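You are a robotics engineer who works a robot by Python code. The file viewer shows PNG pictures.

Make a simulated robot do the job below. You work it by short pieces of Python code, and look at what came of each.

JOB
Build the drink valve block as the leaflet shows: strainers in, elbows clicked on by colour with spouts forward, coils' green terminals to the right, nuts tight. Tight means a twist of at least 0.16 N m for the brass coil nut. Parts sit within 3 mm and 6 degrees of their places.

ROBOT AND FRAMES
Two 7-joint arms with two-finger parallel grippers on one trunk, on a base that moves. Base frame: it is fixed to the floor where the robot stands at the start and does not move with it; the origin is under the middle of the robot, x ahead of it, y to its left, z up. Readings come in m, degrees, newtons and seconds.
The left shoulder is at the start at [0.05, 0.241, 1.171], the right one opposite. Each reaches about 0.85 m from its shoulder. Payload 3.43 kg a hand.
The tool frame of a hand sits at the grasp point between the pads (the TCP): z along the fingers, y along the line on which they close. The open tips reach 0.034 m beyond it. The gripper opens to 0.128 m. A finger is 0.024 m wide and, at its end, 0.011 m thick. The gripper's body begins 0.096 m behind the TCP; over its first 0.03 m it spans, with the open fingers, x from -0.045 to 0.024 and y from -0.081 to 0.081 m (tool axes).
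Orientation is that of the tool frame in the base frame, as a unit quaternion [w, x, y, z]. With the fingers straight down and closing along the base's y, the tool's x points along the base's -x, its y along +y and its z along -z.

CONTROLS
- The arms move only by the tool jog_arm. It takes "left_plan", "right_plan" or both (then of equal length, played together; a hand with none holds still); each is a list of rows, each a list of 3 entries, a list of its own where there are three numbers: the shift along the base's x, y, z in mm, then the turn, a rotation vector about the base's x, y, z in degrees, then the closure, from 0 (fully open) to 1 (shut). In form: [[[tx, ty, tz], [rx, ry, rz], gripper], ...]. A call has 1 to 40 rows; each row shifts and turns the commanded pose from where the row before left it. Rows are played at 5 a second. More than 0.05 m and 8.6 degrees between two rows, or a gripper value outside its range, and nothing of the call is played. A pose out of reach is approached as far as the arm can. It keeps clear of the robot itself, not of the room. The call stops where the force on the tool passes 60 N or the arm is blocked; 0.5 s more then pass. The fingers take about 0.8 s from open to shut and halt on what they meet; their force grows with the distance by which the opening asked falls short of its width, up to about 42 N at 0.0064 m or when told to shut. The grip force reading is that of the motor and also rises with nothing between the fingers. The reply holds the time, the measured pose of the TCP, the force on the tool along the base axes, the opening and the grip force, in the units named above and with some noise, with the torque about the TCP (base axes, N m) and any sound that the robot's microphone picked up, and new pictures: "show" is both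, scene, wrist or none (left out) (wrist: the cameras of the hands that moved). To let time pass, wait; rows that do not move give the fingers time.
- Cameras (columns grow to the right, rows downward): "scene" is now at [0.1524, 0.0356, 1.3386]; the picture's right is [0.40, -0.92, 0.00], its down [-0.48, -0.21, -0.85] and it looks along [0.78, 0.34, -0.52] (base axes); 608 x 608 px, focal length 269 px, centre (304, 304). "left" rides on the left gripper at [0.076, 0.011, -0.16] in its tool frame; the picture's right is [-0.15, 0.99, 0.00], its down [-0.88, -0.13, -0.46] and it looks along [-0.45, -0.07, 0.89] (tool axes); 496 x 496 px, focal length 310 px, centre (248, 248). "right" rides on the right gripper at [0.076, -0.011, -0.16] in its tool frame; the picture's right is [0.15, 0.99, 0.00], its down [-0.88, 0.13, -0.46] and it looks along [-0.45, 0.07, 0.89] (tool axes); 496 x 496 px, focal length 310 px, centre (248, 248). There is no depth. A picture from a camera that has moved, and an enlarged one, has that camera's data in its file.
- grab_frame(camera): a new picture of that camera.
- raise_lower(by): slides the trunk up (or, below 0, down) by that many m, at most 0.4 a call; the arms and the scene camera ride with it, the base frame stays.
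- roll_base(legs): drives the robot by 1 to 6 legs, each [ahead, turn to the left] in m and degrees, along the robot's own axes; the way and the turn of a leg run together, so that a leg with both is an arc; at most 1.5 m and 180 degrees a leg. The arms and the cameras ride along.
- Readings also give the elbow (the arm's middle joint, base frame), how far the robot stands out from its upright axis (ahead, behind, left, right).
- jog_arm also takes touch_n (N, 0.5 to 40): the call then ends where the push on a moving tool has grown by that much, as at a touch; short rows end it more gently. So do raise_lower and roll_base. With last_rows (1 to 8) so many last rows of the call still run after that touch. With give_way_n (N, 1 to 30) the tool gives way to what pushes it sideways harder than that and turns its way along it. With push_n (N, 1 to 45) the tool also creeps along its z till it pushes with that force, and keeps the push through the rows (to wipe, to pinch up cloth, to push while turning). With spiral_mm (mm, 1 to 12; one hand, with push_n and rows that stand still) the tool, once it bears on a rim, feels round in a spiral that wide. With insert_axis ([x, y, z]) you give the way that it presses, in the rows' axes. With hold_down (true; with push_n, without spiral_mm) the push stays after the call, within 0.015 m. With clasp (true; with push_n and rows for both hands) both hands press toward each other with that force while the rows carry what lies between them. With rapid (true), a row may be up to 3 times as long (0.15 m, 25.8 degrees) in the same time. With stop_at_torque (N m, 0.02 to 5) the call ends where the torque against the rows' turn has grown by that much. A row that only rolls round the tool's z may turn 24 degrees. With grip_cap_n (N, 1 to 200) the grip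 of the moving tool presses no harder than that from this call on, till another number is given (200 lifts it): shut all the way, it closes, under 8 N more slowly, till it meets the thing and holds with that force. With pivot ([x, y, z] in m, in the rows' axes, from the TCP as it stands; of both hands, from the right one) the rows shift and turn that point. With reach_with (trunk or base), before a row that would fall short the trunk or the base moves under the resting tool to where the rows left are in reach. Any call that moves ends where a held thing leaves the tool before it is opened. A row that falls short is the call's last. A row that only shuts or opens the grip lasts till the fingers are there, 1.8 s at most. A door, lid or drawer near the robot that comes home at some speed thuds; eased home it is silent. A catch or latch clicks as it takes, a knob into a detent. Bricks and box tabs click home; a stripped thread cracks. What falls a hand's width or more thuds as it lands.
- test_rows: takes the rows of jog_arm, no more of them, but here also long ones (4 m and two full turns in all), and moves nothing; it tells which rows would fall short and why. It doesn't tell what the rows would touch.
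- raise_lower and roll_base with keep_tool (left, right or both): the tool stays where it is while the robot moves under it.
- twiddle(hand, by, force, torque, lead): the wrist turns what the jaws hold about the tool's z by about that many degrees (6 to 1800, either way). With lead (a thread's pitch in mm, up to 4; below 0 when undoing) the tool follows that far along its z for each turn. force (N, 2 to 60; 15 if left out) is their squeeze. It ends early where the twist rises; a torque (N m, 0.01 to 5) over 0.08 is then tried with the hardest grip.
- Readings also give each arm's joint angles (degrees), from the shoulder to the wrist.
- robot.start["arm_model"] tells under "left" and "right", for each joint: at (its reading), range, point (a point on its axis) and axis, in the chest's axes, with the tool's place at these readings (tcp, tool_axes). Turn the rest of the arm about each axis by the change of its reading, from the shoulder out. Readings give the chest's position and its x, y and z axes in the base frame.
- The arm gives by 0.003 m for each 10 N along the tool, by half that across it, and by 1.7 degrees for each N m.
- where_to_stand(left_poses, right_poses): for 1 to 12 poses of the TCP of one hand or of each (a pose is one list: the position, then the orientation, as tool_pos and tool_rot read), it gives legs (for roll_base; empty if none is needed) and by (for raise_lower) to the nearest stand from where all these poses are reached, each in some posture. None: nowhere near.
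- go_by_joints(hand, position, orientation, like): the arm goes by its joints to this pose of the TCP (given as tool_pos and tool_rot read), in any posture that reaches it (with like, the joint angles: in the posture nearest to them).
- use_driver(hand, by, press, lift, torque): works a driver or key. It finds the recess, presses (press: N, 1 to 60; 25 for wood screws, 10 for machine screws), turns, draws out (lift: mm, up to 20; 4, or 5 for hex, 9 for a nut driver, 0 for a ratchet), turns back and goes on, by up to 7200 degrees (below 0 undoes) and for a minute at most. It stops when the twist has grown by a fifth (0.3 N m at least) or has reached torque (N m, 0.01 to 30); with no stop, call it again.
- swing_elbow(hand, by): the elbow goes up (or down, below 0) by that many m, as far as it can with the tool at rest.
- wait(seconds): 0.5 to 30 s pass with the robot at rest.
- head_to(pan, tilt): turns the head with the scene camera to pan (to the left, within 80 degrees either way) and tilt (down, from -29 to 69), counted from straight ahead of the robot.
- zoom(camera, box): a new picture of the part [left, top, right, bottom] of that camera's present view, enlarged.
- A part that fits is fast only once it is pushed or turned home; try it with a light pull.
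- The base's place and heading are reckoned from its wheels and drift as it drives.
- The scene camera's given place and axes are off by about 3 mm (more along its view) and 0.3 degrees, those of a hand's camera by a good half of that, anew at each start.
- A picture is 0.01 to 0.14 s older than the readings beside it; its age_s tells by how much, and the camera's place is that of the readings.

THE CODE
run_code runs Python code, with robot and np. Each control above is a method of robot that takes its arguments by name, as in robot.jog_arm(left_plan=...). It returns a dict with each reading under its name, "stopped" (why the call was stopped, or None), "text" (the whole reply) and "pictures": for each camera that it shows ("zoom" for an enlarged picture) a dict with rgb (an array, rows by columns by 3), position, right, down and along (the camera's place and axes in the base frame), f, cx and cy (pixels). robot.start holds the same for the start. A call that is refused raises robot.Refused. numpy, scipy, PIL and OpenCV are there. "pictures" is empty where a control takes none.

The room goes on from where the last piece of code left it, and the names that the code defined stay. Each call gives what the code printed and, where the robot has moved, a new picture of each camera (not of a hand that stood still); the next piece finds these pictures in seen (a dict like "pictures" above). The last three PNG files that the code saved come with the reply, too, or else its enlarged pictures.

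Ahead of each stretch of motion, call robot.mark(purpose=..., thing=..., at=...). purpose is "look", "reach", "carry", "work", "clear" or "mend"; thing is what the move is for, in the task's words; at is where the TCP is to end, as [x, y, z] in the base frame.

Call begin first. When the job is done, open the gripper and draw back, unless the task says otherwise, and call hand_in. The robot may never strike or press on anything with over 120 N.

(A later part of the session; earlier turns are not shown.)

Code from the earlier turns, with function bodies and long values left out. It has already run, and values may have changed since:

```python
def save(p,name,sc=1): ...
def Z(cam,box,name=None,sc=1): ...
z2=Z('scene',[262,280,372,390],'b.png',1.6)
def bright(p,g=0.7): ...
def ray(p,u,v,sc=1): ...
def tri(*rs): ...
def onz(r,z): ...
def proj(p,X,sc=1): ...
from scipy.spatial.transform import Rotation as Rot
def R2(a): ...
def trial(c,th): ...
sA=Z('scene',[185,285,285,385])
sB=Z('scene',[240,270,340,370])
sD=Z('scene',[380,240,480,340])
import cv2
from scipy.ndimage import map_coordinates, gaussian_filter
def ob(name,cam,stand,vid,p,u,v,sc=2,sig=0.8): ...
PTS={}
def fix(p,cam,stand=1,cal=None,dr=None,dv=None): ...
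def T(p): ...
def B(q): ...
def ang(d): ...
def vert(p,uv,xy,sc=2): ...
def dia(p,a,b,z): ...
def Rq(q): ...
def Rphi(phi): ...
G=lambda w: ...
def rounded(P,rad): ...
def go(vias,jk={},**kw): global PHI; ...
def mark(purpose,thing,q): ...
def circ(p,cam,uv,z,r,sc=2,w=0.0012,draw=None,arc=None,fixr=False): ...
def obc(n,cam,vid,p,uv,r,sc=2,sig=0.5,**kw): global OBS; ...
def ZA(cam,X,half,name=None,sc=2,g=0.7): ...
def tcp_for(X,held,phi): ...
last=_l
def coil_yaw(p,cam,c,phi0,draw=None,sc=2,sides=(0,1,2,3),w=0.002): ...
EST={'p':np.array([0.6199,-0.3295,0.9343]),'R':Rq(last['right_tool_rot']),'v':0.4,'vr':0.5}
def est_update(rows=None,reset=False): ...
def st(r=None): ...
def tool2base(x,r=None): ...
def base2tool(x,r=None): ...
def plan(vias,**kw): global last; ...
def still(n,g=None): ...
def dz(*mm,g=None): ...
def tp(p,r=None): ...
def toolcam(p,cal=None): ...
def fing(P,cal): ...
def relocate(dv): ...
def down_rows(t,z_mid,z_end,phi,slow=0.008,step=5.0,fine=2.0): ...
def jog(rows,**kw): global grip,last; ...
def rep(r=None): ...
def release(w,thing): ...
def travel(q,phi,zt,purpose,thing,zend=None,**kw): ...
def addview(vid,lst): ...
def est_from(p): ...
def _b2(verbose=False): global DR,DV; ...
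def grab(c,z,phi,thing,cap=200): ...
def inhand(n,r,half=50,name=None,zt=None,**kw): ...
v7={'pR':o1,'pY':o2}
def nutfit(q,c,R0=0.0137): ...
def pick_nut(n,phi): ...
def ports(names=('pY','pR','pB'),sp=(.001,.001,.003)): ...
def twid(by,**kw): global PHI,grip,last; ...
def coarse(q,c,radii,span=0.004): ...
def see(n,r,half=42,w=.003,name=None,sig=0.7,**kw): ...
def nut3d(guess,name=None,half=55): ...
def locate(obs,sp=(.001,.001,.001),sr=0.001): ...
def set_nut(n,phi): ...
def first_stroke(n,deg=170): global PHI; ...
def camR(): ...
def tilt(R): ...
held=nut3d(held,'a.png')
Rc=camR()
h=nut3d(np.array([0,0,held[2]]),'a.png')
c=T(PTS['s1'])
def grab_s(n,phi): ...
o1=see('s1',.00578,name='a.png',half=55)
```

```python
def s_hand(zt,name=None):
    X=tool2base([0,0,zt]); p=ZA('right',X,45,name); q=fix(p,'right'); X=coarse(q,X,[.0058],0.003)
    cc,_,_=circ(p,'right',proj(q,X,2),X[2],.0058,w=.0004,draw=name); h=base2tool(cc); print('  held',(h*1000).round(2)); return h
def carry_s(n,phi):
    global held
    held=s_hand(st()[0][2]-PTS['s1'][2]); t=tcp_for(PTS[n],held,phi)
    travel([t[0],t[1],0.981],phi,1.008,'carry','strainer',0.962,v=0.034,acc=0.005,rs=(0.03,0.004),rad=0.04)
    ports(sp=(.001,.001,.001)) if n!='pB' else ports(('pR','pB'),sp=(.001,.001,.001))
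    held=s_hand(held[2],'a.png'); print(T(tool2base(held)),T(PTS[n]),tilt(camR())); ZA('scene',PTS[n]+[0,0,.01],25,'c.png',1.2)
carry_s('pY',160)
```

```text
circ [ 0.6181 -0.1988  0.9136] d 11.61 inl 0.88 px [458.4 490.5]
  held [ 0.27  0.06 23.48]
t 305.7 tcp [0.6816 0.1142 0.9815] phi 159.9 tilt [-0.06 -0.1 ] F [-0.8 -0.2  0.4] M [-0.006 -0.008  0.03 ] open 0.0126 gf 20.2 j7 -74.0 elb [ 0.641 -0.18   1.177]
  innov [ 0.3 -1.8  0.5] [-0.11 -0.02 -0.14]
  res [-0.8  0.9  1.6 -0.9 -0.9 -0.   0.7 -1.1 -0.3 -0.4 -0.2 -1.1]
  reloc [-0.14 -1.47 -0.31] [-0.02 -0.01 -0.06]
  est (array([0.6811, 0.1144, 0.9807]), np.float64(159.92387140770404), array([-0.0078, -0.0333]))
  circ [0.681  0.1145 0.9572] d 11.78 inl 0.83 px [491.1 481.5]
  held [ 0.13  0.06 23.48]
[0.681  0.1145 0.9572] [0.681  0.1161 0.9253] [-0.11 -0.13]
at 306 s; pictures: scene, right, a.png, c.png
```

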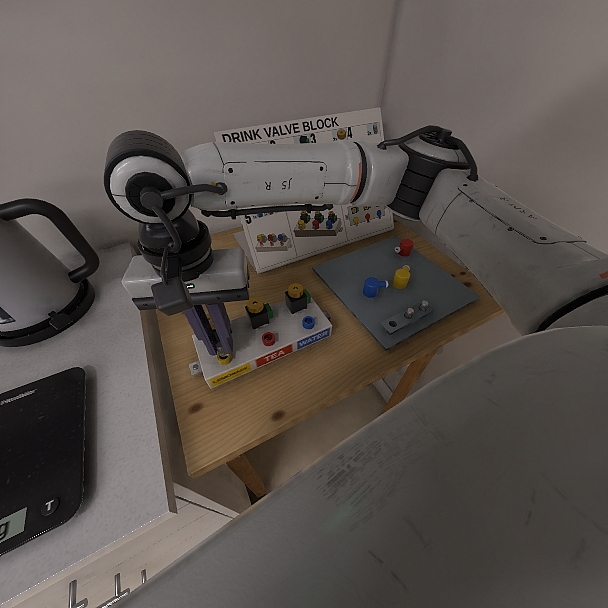

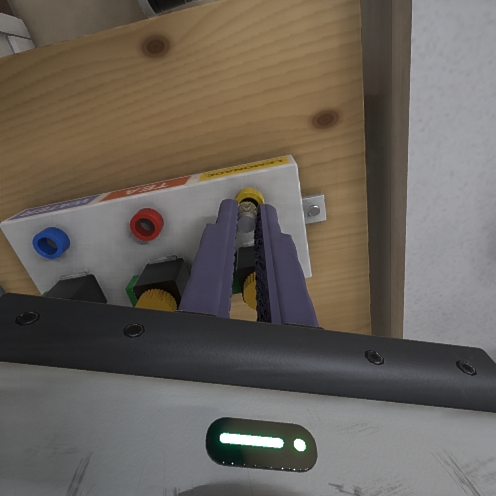

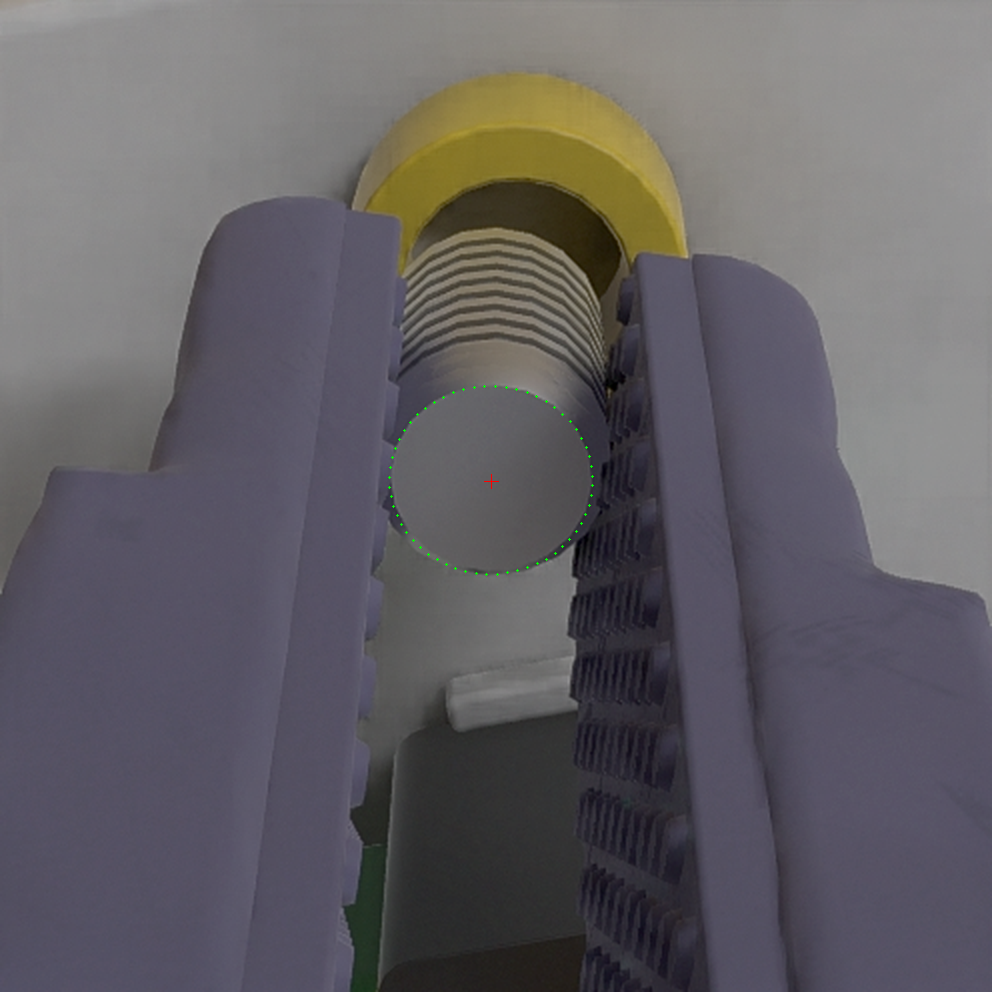

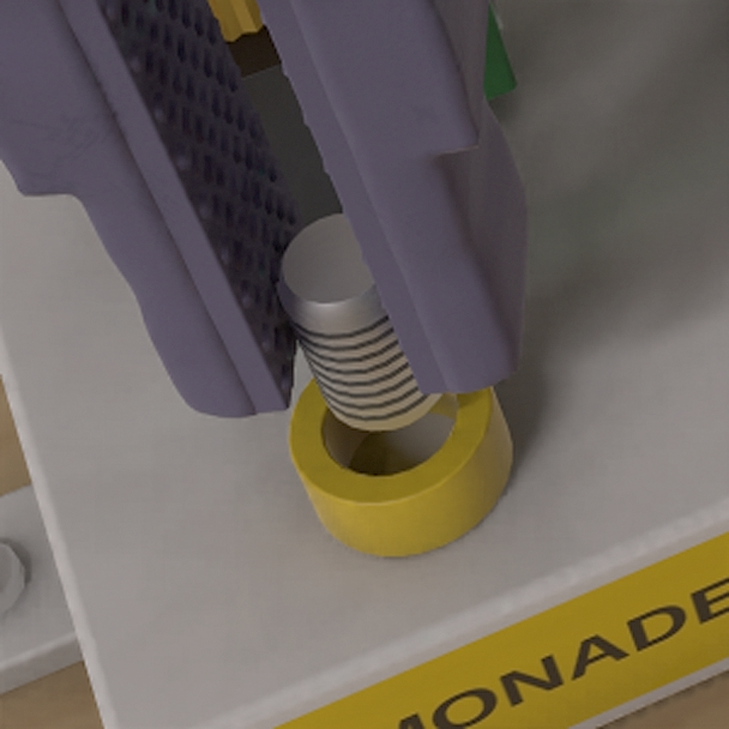

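```python
def set_s(n,phi):
    t=tcp_for(PTS[n],held,phi); zc=0.9393+held[2]
    mark('carry','strainer',[t[0],t[1],zc])
    jog(down_rows(t,0.978,zc-0.001,phi,slow=0.02,fine=1.6),touch_n=3)
    ports(('pR','pB') if n!='pR' else ('pY','pB')); h=s_hand(held[2],'a.png'); print('top',T(tool2base(h)),T(PTS[n])); ZA('scene',PTS[n]+[0,0,.01],25,'c.png',1.2)
set_s('pY',160)
```

```text
t 308.7 tcp [0.6814 0.1146 0.9626] phi 159.9 tilt [-0.21 -0.14] F [-0.8  0.3  0.6] M [ 0.02  0.01 -0.02] open 0.0126 gf 20.4 j7 -74.2 elb [ 0.639 -0.181  1.164]
  > stopped in row 12 (right hand): the force on the tool changed by as much as was asked; the commanded pose now lies on the row's line, as far along as the tool got
  res [ 0.1  0.3 -0.1 -0.3  0.3  0.4  0.3  0.1 -0.  -0.2]
  reloc [0.43 0.12 0.98] [ 0.01 -0.   -0.01]
  est (array([0.6815, 0.1162, 0.9636]), np.float64(159.9897207051769), array([0.0052, 0.0056]))
  circ [0.6814 0.1162 0.9401] d 11.79 inl 0.76 px [468.5 503.6]
  held [ 0.13  0.03 23.48]
top [0.6814 0.1162 0.9401] [0.681  0.1161 0.9253]
at 309 s; pictures: scene, right, a.png, c.png
```

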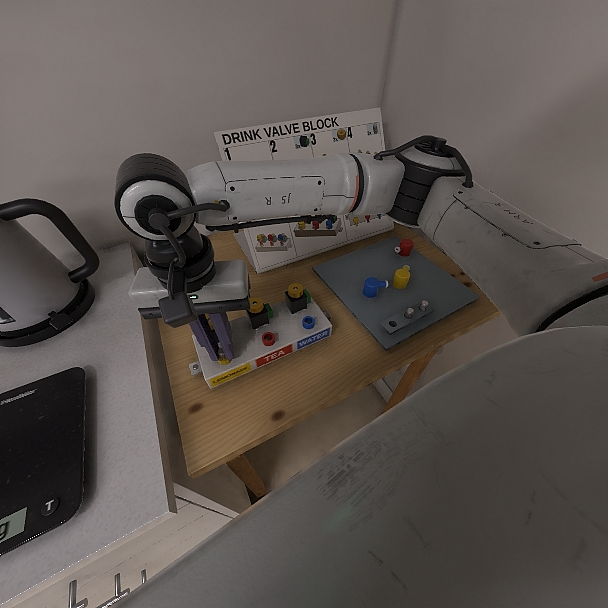

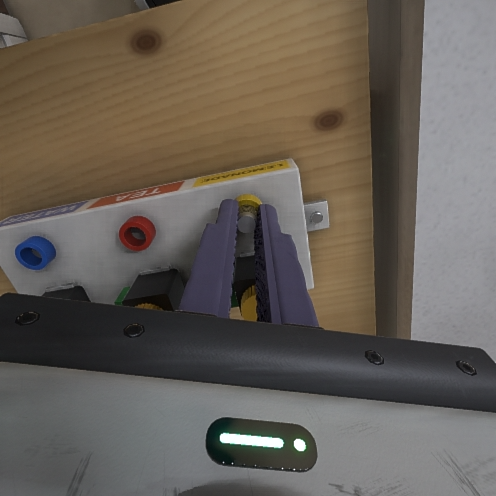

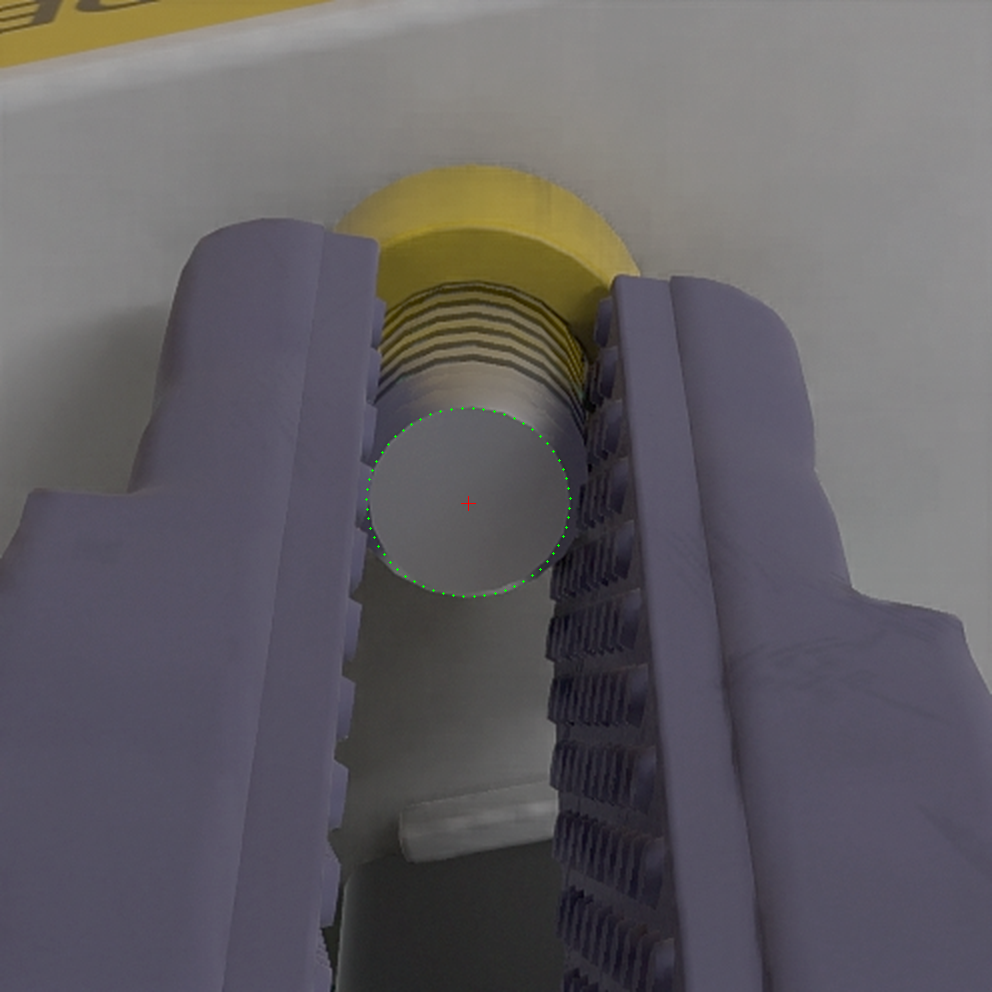

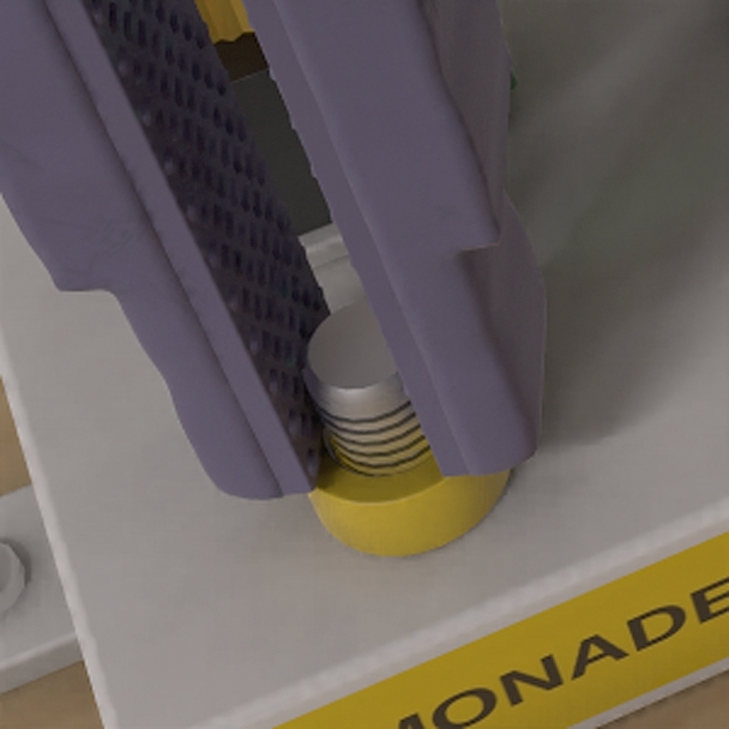

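```python
release(0.027,'strainer')
c=T(PTS['s2'])
travel([c[0],c[1],0.962],150,1.008,'reach','strainer',0.937,rad=0.03,rs=(0.025,0.005),acc=0.008)
o1=see('s2',.00578,name='b.png',half=55); print(c)
s8=ZA('scene',PTS['pY']+[0,0,.01],25,'c.png',1.2)
```

```text
t 309.3 tcp [0.684  0.1148 0.9627] phi 159.9 tilt [-0.21 -0.14] F [ 0.  -0.1 -0.8] M [-0.024  0.019 -0.02 ] open 0.0268 gf 0.1 j7 -74.4 elb [ 0.642 -0.181  1.167]
  > right_mean force: [-0.59, -0.35, 0.38]
  innov [ 2.5 -1.3 -0.9] [-0.25  0.08 -0.13]
t 312.9 tcp [ 0.618  -0.2389  0.9619] phi 150.3 tilt [0.16 0.03] F [ 0.2 -0.4  0.1] M [-0.028 -0.003  0.01 ] open 0.0268 gf 0.0 j7 -112.0 elb [ 0.37  -0.411  1.176]
  innov [-1.6  0.  -0.1] [ 0.12 -0.11  0.29]
  circ [ 0.6212 -0.2397  0.9136] d 11.58 inl 0.98 px [481.9 474.5]
[ 0.6197 -0.2389  0.9136]
at 313 s; pictures: scene, right, b.png, c.png
```

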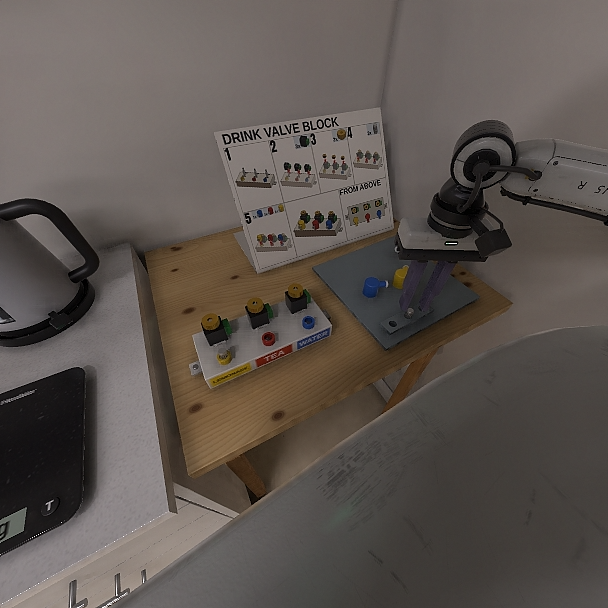

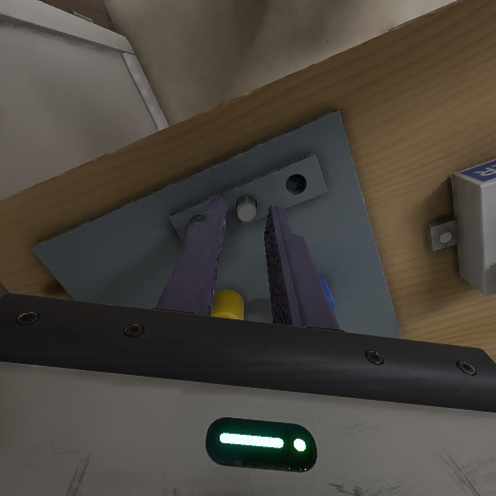

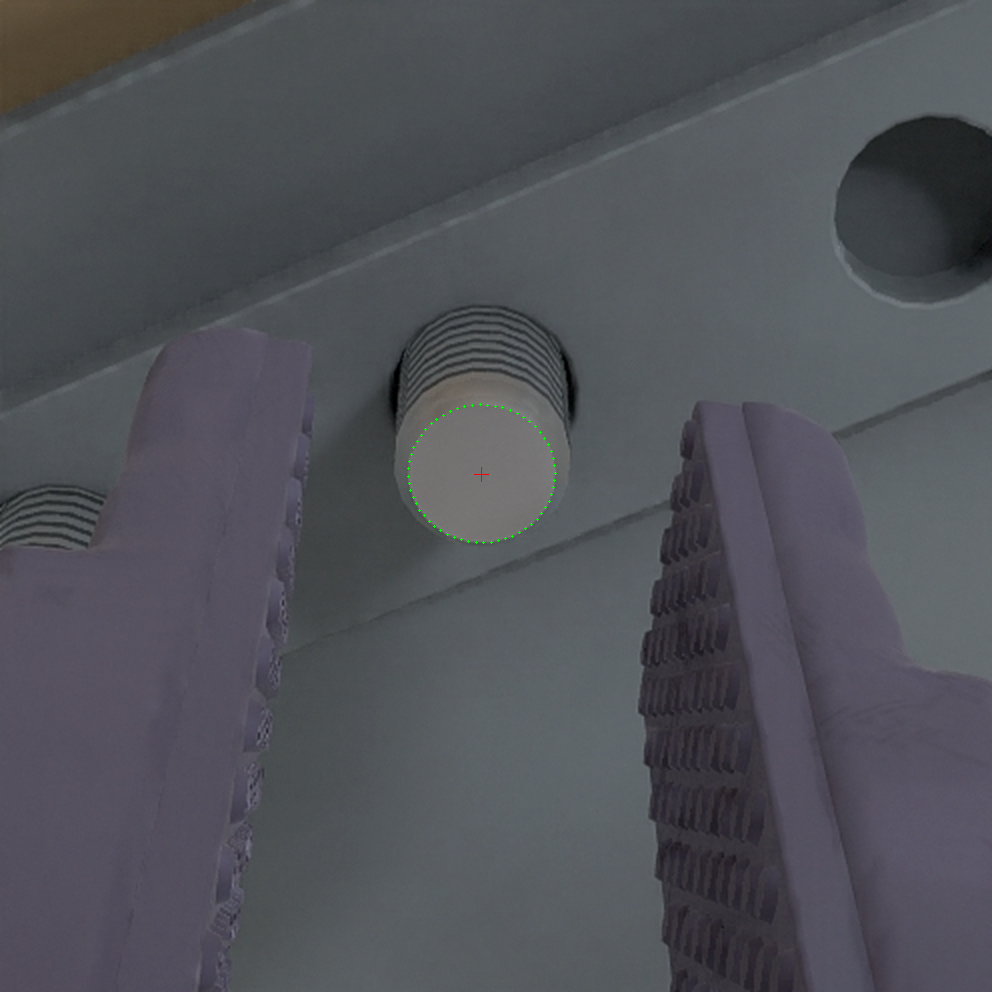

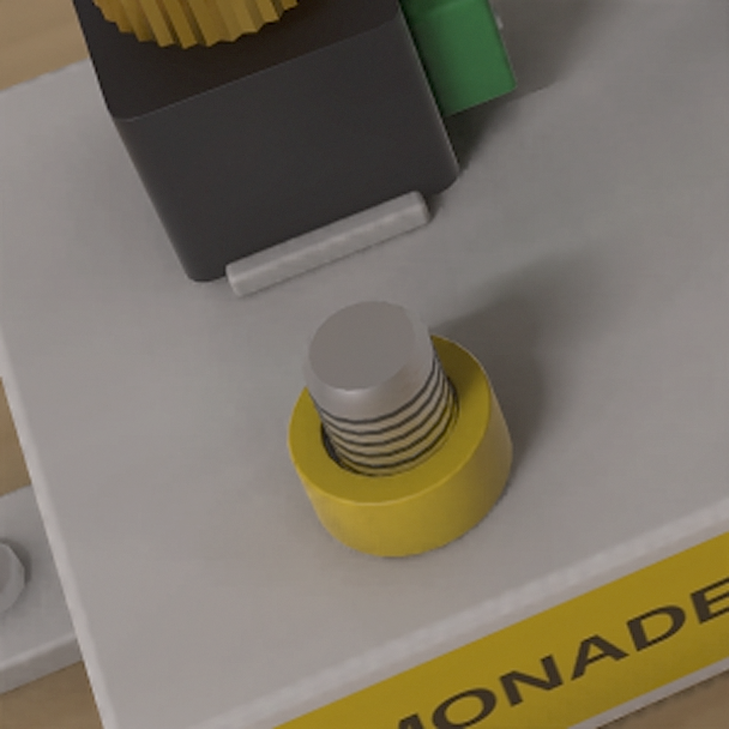

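```python
locate([o1],sp=(.002,.002,.0005),sr=0.001)
grab_s('s2',150)
assert abs(last['right_opening']-0.0126)<0.001
held=s_hand(st()[0][2]-PTS['s1'][2]); t=tcp_for(PTS['pR'],held,160)
travel([t[0],t[1],0.981],160,1.008,'carry','strainer',0.963,v=0.034,acc=0.005,rs=(0.03,0.004),rad=0.04)
ports(('pR','pB'),sp=(.001,.001,.001))
held=s_hand(held[2],'a.png'); print(T(tool2base(held)),T(PTS['pR']),tilt(camR()))
PTS['SY']=np.r_[PTS['pY'][:2],0.940]; o=see('SY',.0058); PTS['SY']=onz(ray(fix(o[1],'right'),*o[2],2),0.940)
```

```text
res [ 0.  -0.  -0.8 -0.2 -0.1 -0.   0.1  0. ]
  reloc [-1.53  0.78 -0.05] [-0.    0.01  0.  ]
t 314.1 tcp [ 0.62   -0.2399  0.9362] phi 150.3 tilt [0.16 0.03] F [-1.6 -0.4  0.4] M [0.006 0.008 0.   ] open 0.0268 gf 0.0 j7 -112.2 elb [ 0.371 -0.41   1.176]
  innov [ 0.3 -1.  -0.9] [ 0.12 -0.11  0.29]
t 315.5 tcp [ 0.62   -0.2399  0.9367] phi 150.3 tilt [0.16 0.03] F [0.4 0.5 0.3] M [-0.042 -0.005  0.   ] open 0.0126 gf 19.8 j7 -112.2 elb [ 0.371 -0.41   1.176]
  > right_mean force: [-0.03, 0.16, -0.09]
  innov [ 0.3 -1.  -0.4] [ 0.11 -0.1   0.27]
  circ [ 0.6196 -0.2388  0.9136] d 11.68 inl 0.84 px [492.3 492.1]
  held [ 0.19  0.13 23.44]
t 319.4 tcp [0.6832 0.0343 0.9815] phi 160.2 tilt [-0.06 -0.1 ] F [0.9 0.4 0. ] M [-0.014 -0.002  0.06 ] open 0.0126 gf 20.5 j7 -80.5 elb [ 0.61  -0.253  1.168]
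  innov [ 2.1 -1.7  0.5] [-0.11 -0.02  0.22]
  res [-0.5 -0.8  0.5  0.9  1.6  0.6 -0.6 -0.  -0.4  0.9]
  reloc [ 1.67 -0.54 -0.52] [-0.   -0.02  0.05]
  est (array([0.6829, 0.0353, 0.9805]), np.float64(160.06887427979458), array([ 0.0125, -0.0263]))
  circ [0.6828 0.0355 0.9571] d 11.70 inl 0.80 px [481.2 481.6]
  held [ 0.16  0.13 23.44]
[0.6828 0.0355 0.9571] [0.6809 0.0362 0.9253] [-0.    0.11]
  circ [0.6817 0.1156 0.94  ] d 11.52 inl 0.91 px [472.1 496.1]
at 319 s; pictures: scene, right, a.png
```

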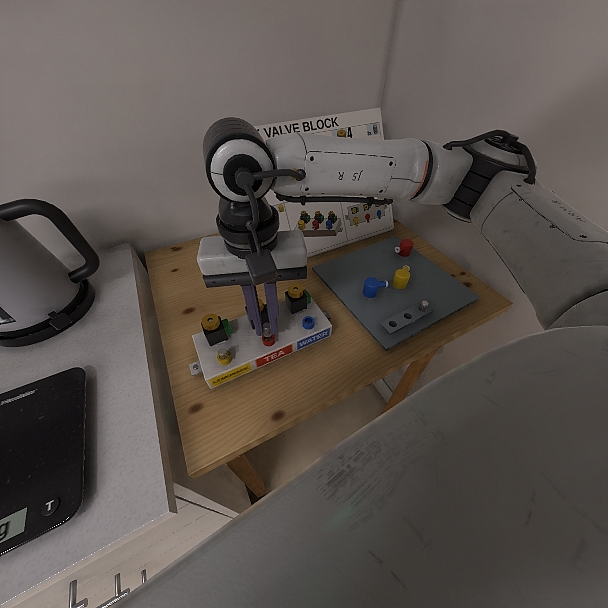

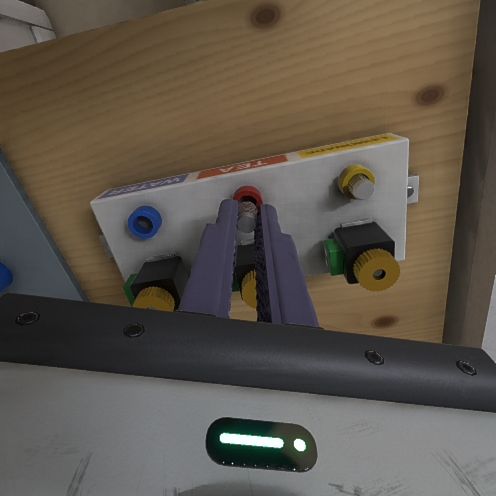

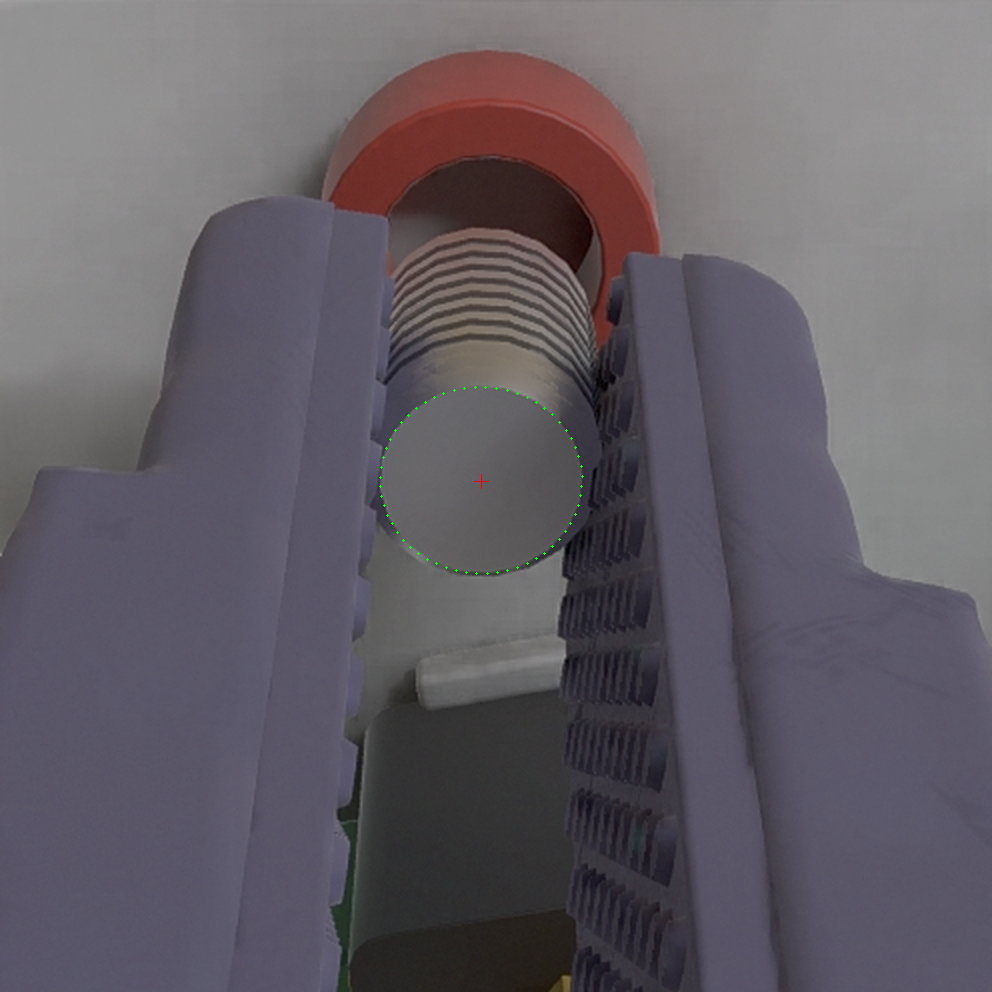

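```python
locate([see('pR',.00755),see('pB',.00755),see('NY',.0043,sig=1.5)])
def set_s(n,phi):
    t=tcp_for(PTS[n],held,phi); zc=0.9398+held[2]
    mark('carry','strainer',[t[0],t[1],zc])
    jog(down_rows(t,0.978,zc-0.0015,phi,slow=0.02,fine=1.6),touch_n=3)
    h=s_hand(held[2],'a.png'); print('top',T(tool2base(h)),T(PTS[n])); ZA('scene',PTS[n]+[0,0,.01],25,'c.png',1.2)
set_s('pR',160)
locate([see('pB',.00755),see('NY',.0043,sig=1.5)],sp=(.001,.001,.003)); print(T(tool2base(held)))
```

```text
circ [0.6809 0.0362 0.9253] d 14.60 inl 0.73 px [488.4 485.5]
  circ [ 0.6808 -0.0438  0.9253] d 15.10 inl 0.89 px [482.2 485.4]
  circ [0.7335 0.116  0.963 ] d 8.68 inl 0.91 px [475.7 491.6]
  res [-0.1  0.5 -0.1  0.1  0.3 -1.2  0.1  0.  -0.2 -0.3 -0.3  0.7]
  reloc [ 0.09 -0.04 -0.23] [-0.02 -0.02  0.04]
t 322.2 tcp [0.6818 0.0359 0.9617] phi 160.2 tilt [-0.06 -0.1 ] F [ 0.4 -0.4 -0.2] M [ 0.005  0.022 -0.01 ] open 0.0126 gf 20.5 j7 -80.4 elb [ 0.611 -0.253  1.157]
  innov [ 0.7 -0.1 -0. ] [-0.11 -0.02  0.22]
  circ [0.681  0.0361 0.9383] d 11.83 inl 0.80 px [491.7 505.1]
  held [ 0.07  0.11 23.44]
top [0.681  0.0361 0.9383] [0.6809 0.0362 0.9253]
  circ [ 0.6803 -0.0442  0.9253] d 15.13 inl 0.85 px [495.  504.9]
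  circ [0.7335 0.116  0.963 ] d 8.72 inl 0.94 px [467.6 499.6]
  res [-0.1  0.8  0.3 -1.5  0.3  0.5 -0.2 -0.6 -0.7  1.5]
  reloc [ 0.62  0.17 -0.72] [-0.03 -0.04  0.09]
[0.6816 0.0363 0.9376]
at 322 s; pictures: scene, right, a.png, c.png
```

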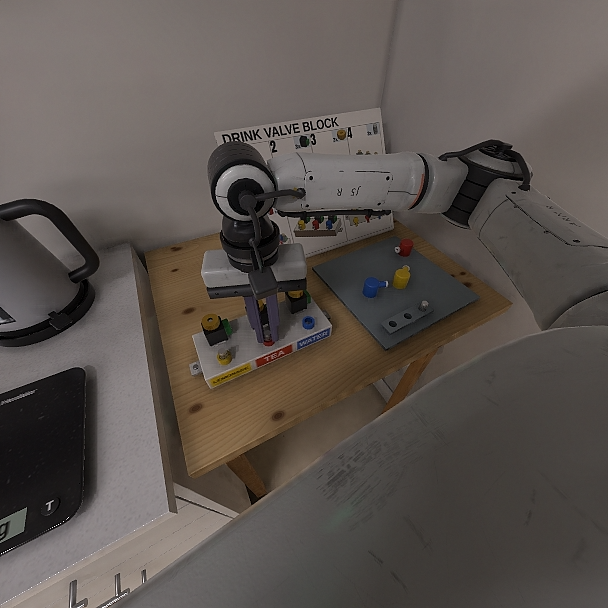

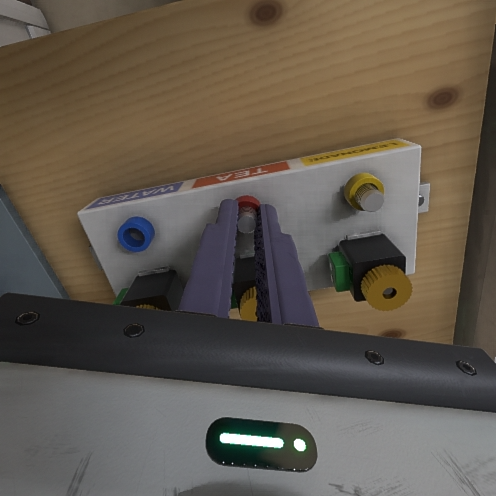

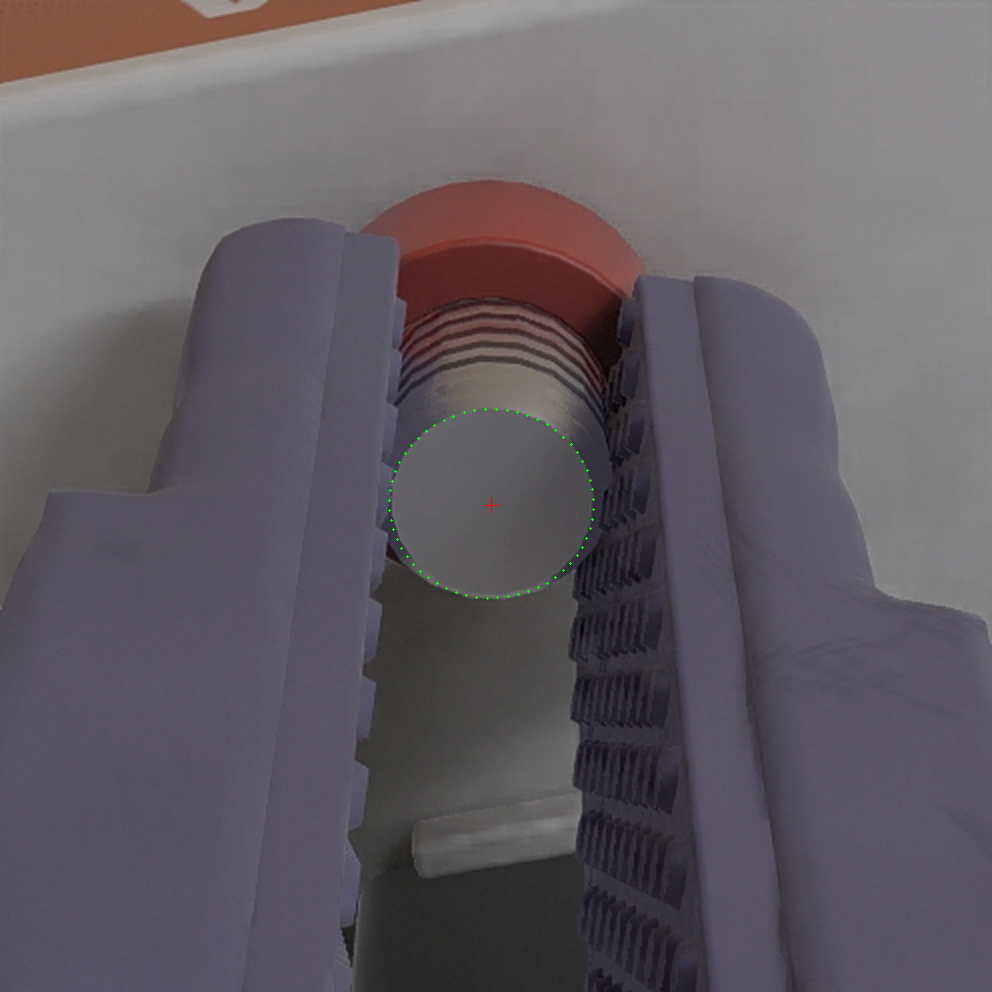

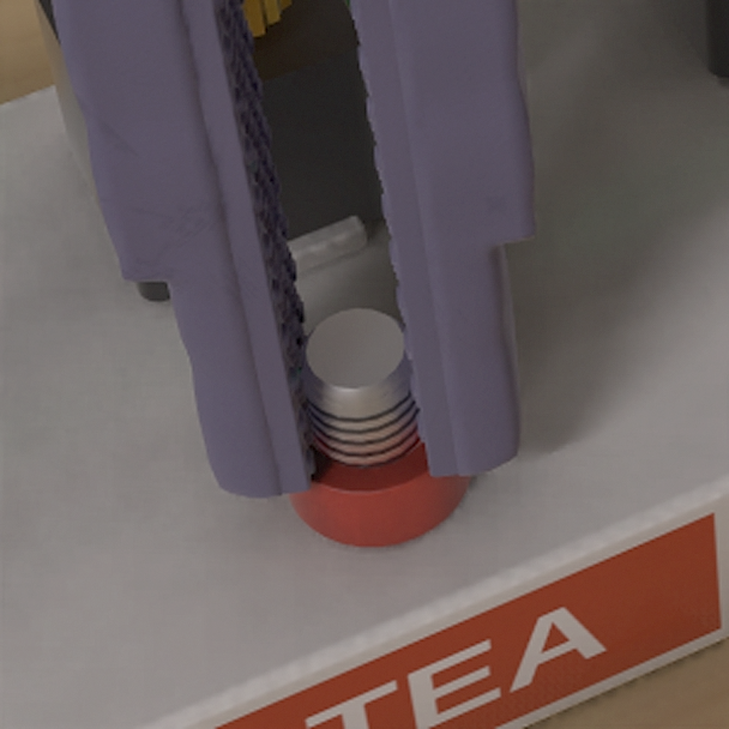

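```python
def s_heights(names,name='c.png',sc=2):
    out={}
    for i,n in enumerate(names):
        p=ZA('scene',PTS[n]+[0,0,.005],20,'t%d.png'%i,1); q=fix(p,'scene')
        c=coarse(q,PTS[n],[.0114],0.003); cp,_,_=circ(p,'scene',proj(q,c,1),c[2],.0114,sc=1,w=.0005,arc=[(70,290)],fixr=True,draw='t%d.png'%i)
        X=coarse(q,cp+[0,0,.0135],[.0058],0.003); cn,_,u=circ(p,'scene',proj(q,X,1),X[2],.0058,sc=1,w=.0004,draw='t%d.png'%i)
        z=vert(q,u,cp,1); print(n,'top z',round(z,4),'side',(T(onz(ray(q,*u),z)-cp)*1000).round(2))
    cv2.imwrite(name,np.hstack([cv2.imread('t%d.png'%i) for i in range(len(names))]))
s_heights(['pY','pR'],'b.png')
release(0.027,'strainer')
s_heights(['pY','pR'])
ZA('right',PTS['pY']+[0,0,.007],42,'a.png')
```

```text
circ [0.6812 0.1156 0.9253] d 22.80 inl 0.75 px [316.9 327.3]
  circ [0.6819 0.1155 0.9388] d 11.56 inl 0.92 px [287.7 256. ]
pY top z 0.9397 side [ 0.   -0.09 14.44]
  circ [0.6855 0.036  0.9253] d 22.80 inl 0.39 px [292.  296.8]
  circ [0.6811 0.036  0.9388] d 11.56 inl 0.96 px [294.7 256.6]
pR top z 0.9329 side [-0.27 -1.06  7.6 ]
t 323.0 tcp [0.6818 0.0357 0.9616] phi 160.0 tilt [0. 0.] F [ 0.5 -0.7  0.5] M [ 0.016 -0.012 -0.02 ] open 0.0268 gf 0.0 j7 -80.0 elb [ 0.609 -0.254  1.158]
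  > right_mean force: [0.11, 0.13, 0.03]
  innov [ 0.1 -0.4  0.6] [ 0.04  0.04 -0.11]
  circ [0.6812 0.1156 0.9253] d 22.80 inl 0.76 px [317.1 327.5]
  circ [0.6819 0.1155 0.9388] d 11.58 inl 0.93 px [287.9 256. ]
pY top z 0.9398 side [ 0.   -0.11 14.47]
  circ [0.6812 0.0356 0.9253] d 22.80 inl 0.67 px [309.2 322.7]
  circ [0.681  0.036  0.9388] d 11.61 inl 0.89 px [295.1 256.8]
pR top z 0.9384 side [ 0.08  0.3  13.06]
at 323 s; pictures: scene, right, t1.png, c.png, a.png
```

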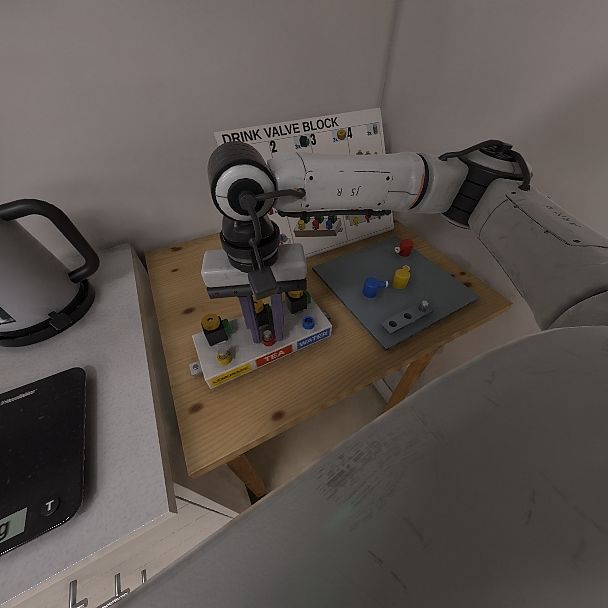

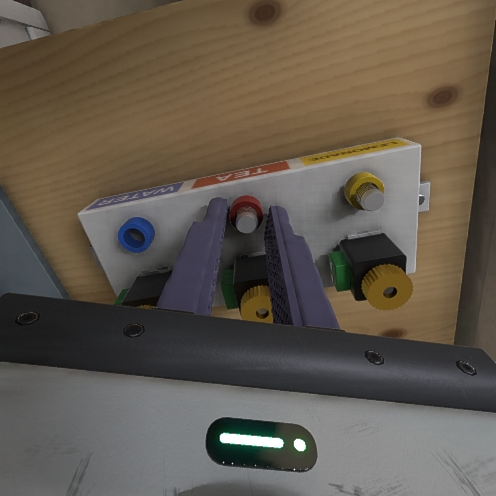

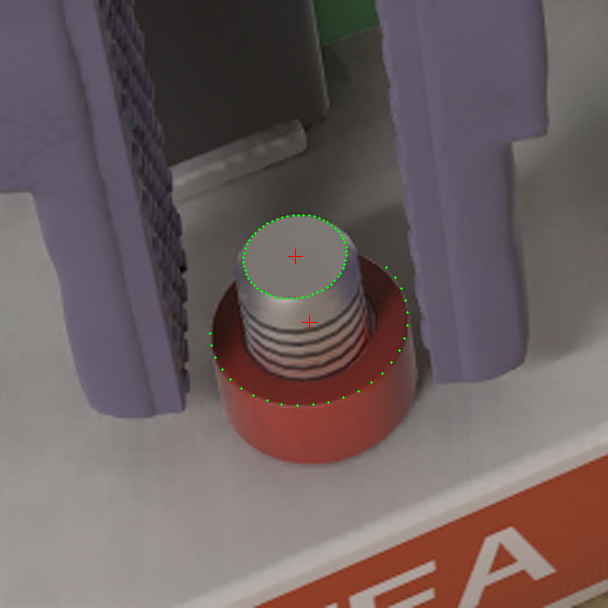

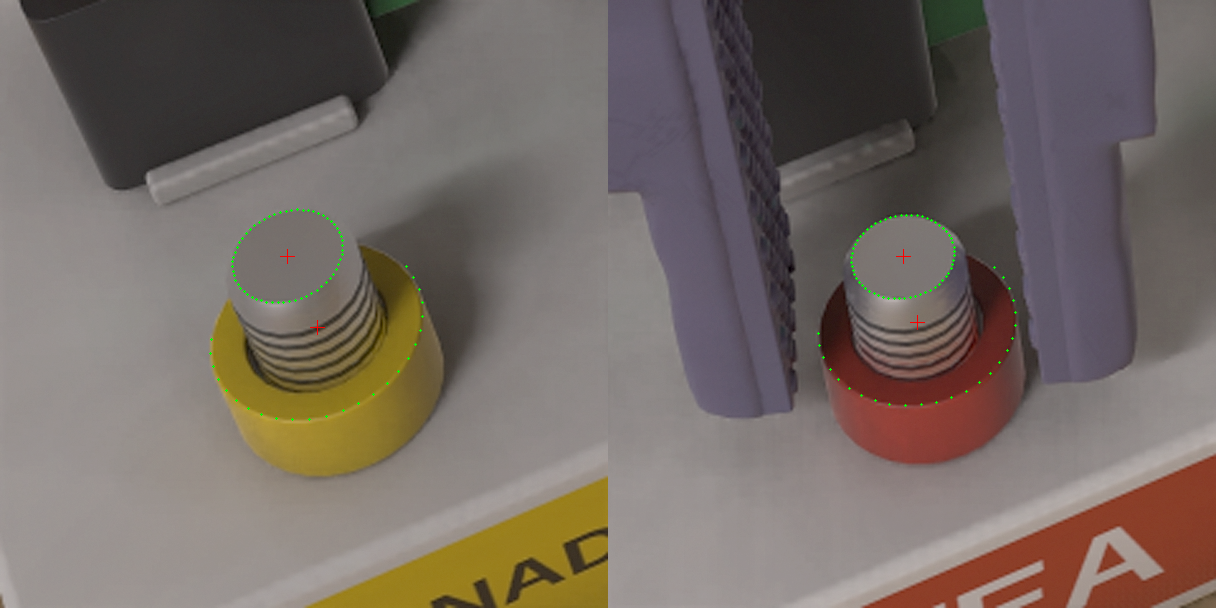

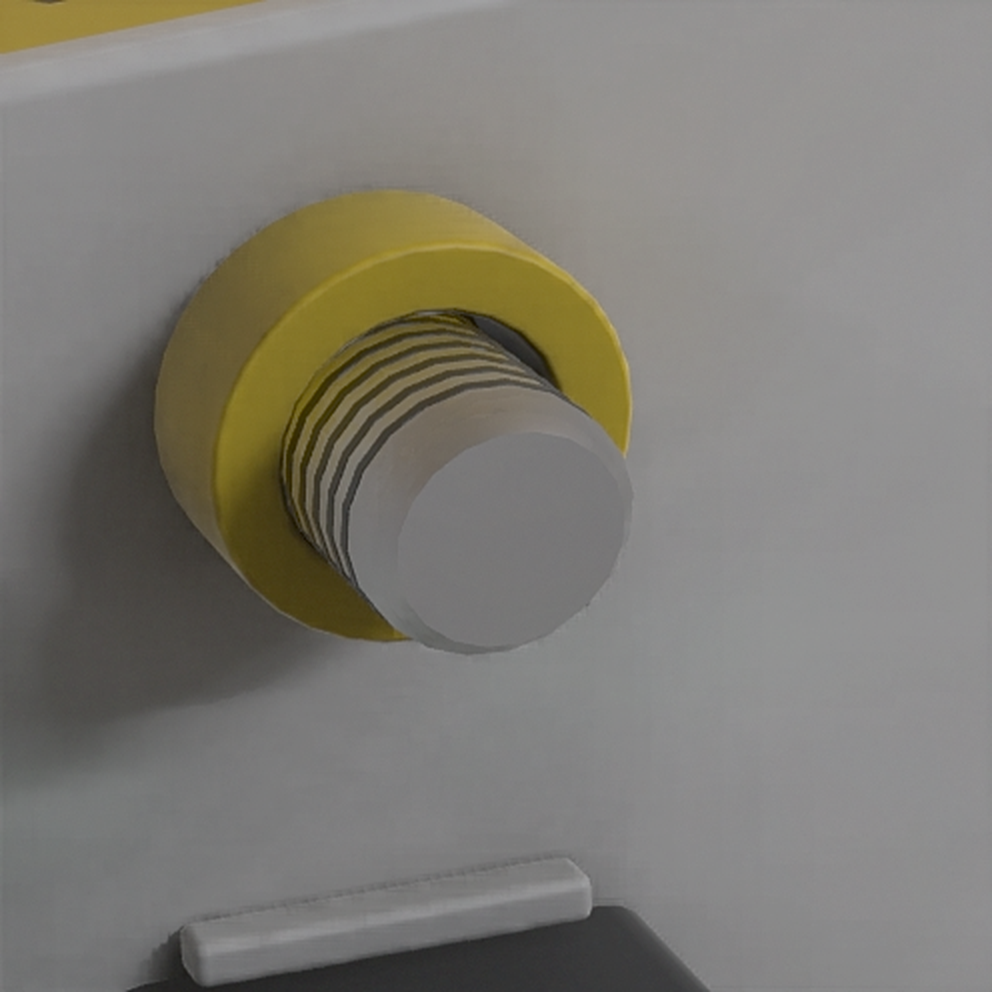

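```python
def depth(q,c,r,zs,span=50):
    """height of a bore's floor edge on the far side"""
    im=gaussian_filter((np.asarray(q['rgb'],float)/255)**0.6,(1,1,0)); d=c-q['position']; a=np.arctan2(d[1],d[0])+np.radians(np.linspace(-span,span,40)); e=np.stack([np.cos(a),np.sin(a),0*a],1)
    X=c+e[None]*r+zs[:,None,None]*np.array([0,0,-1]); U=proj(q,X)-.5
    I=np.stack([map_coordinates(im[...,k],[U[...,1],U[...,0]],order=1,mode='nearest') for k in range(3)],-1)
    g=np.linalg.norm(np.gradient(I,axis=0),axis=-1).mean(1); return zs[g.argmax()]*1000
zs=np.linspace(.003,.018,151)
for p,cam,dv,n in [(v7['pR'][1],'right',DV['r7'],'pR'),(sA,'scene',DV['s1'],'pY'),(sA,'scene',DV['s1'],'pR'),(sB,'scene',DV['s1'],'pB')]:
    q=fix(p,cam,dv=dv); print(n,'bore',depth(q,PTS[n],.00755,zs),'outer',depth(q,PTS[n],-.0114,zs))
p=ZA('scene',PTS['s1']*.5+PTS['s2']*.5-[0,0,.017],25,'a.png',1.6); q=fix(p,'scene')
o=see('pB',.00755); print('bore',depth(fix(o[1],'right'),onz(ray(fix(o[1],'right'),*o[2],2),PTS['pB'][2]),.00755,zs))
qq=fix(o1[1],'right'); X=coarse(qq,onz(ray(qq,930,210,2),0.896),[.0078],0.002); c1,rr,_=circ(o1[1],'right',proj(qq,X,2),0.896,.0078,w=.0005,arc=[(130,350)])
print('rack bore',depth(qq,c1,rr,zs,30),'s1 seen-frame',T(PTS['s1'])+[.0015,-.0008,0])
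print(tri(ray(fix(z2,'scene',0,dv=DV['s0']),316,685,1.6),ray(fix(sD,'scene',dv=DV['s1']),127,1131,2)))
for n in ('s1','s2'):
    X=coarse(q,np.r_[PTS[n][:2],0.896],[.0078],0.003); c1,rr,_=circ(p,'scene',proj(q,X,1.6),0.896,.0078,sc=1.6,w=.0005,draw='a.png'); print(T(PTS[n]),depth(q,c1,rr,np.linspace(.003,.011,81),30))
```

```text
pR bore 11.9 outer 11.7
pY bore 11.5 outer 11.5
pR bore 11.5 outer 11.4
pB bore 11.4 outer 11.4
  circ [ 0.6812 -0.0437  0.9253] d 15.08 inl 0.92 px [486.7 487.7]
bore 11.5
  circ [ 0.6195 -0.1996  0.896 ] d 15.56 inl 0.96 px [929.7 211.3]
rack bore 7.5 s1 seen-frame [ 0.6196 -0.1998  0.9136]
(array([0.5843, 0.2314, 0.8959]), [0.14, 0.14])
  circ [ 0.6177 -0.199   0.896 ] d 15.56 inl 0.98 px [347.  564.6]
[ 0.6181 -0.199   0.9136] 7.3
  circ [ 0.6193 -0.2389  0.896 ] d 15.56 inl 1.00 px [639.4 412.6]
[ 0.6197 -0.2389  0.9136] 7.3
at 323 s; pictures: a.png
```

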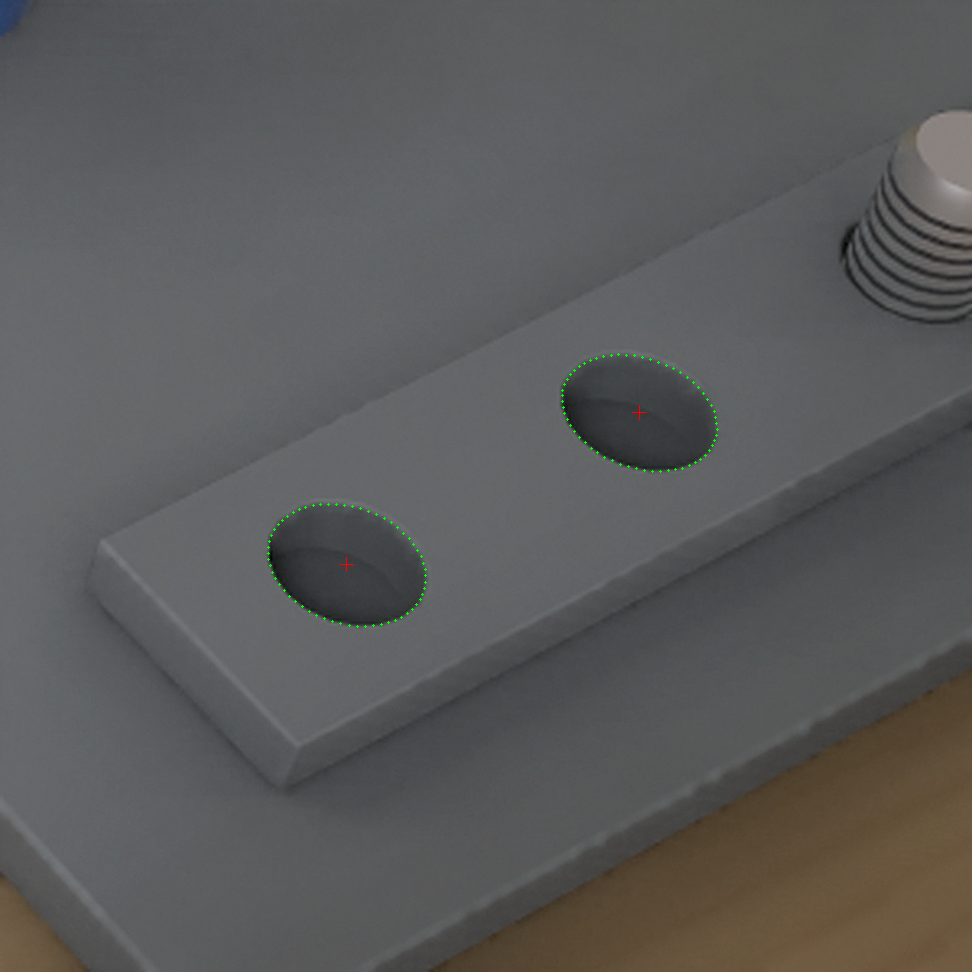

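```python
import io,contextlib
def s_tri(n):
    rs=[]
    for cam,half in (('scene',20),('right',42)):
      with contextlib.redirect_stdout(io.StringIO()):
        p=ZA(cam,PTS[n]+[0,0,.005],half,'t_%s.png'%cam,1); q=fix(p,cam); a=ang(T(q['position']-PTS[n]))
        c=coarse(q,PTS[n],[.0114],0.002); cp,_,_=circ(p,cam,proj(q,c,1),c[2],.0114,sc=1,w=.0005,arc=[(a-110,a+110)],draw='t_%s.png'%cam)
        X=coarse(q,cp+[0,0,.0135],[.0058],0.003); cn,_,u=circ(p,cam,proj(q,X,1),X[2],.0058,sc=1,w=.0004,draw='t_%s.png'%cam)
      o,d=ray(q,*u); rs.append((o-cp,d))
    x,e=tri(*rs); print(n,(T(x)*1000).round(2),e,'single',[round((o+d*(-(o[:2]@d[:2])/(d[:2]@d[:2])))[2]*1000,2) for o,d in rs])
s_tri('pR'); s_tri('pY')
```

```text
pR [-0.21  0.39 13.73] [0.03, 0.03] single [np.float64(13.32), np.float64(13.04)]
pY [ 0.53 -0.05 13.88] [0.04, 0.04] single [np.float64(14.56), np.float64(14.66)]
at 323 s; pictures: t_scene.png, t_right.png
```

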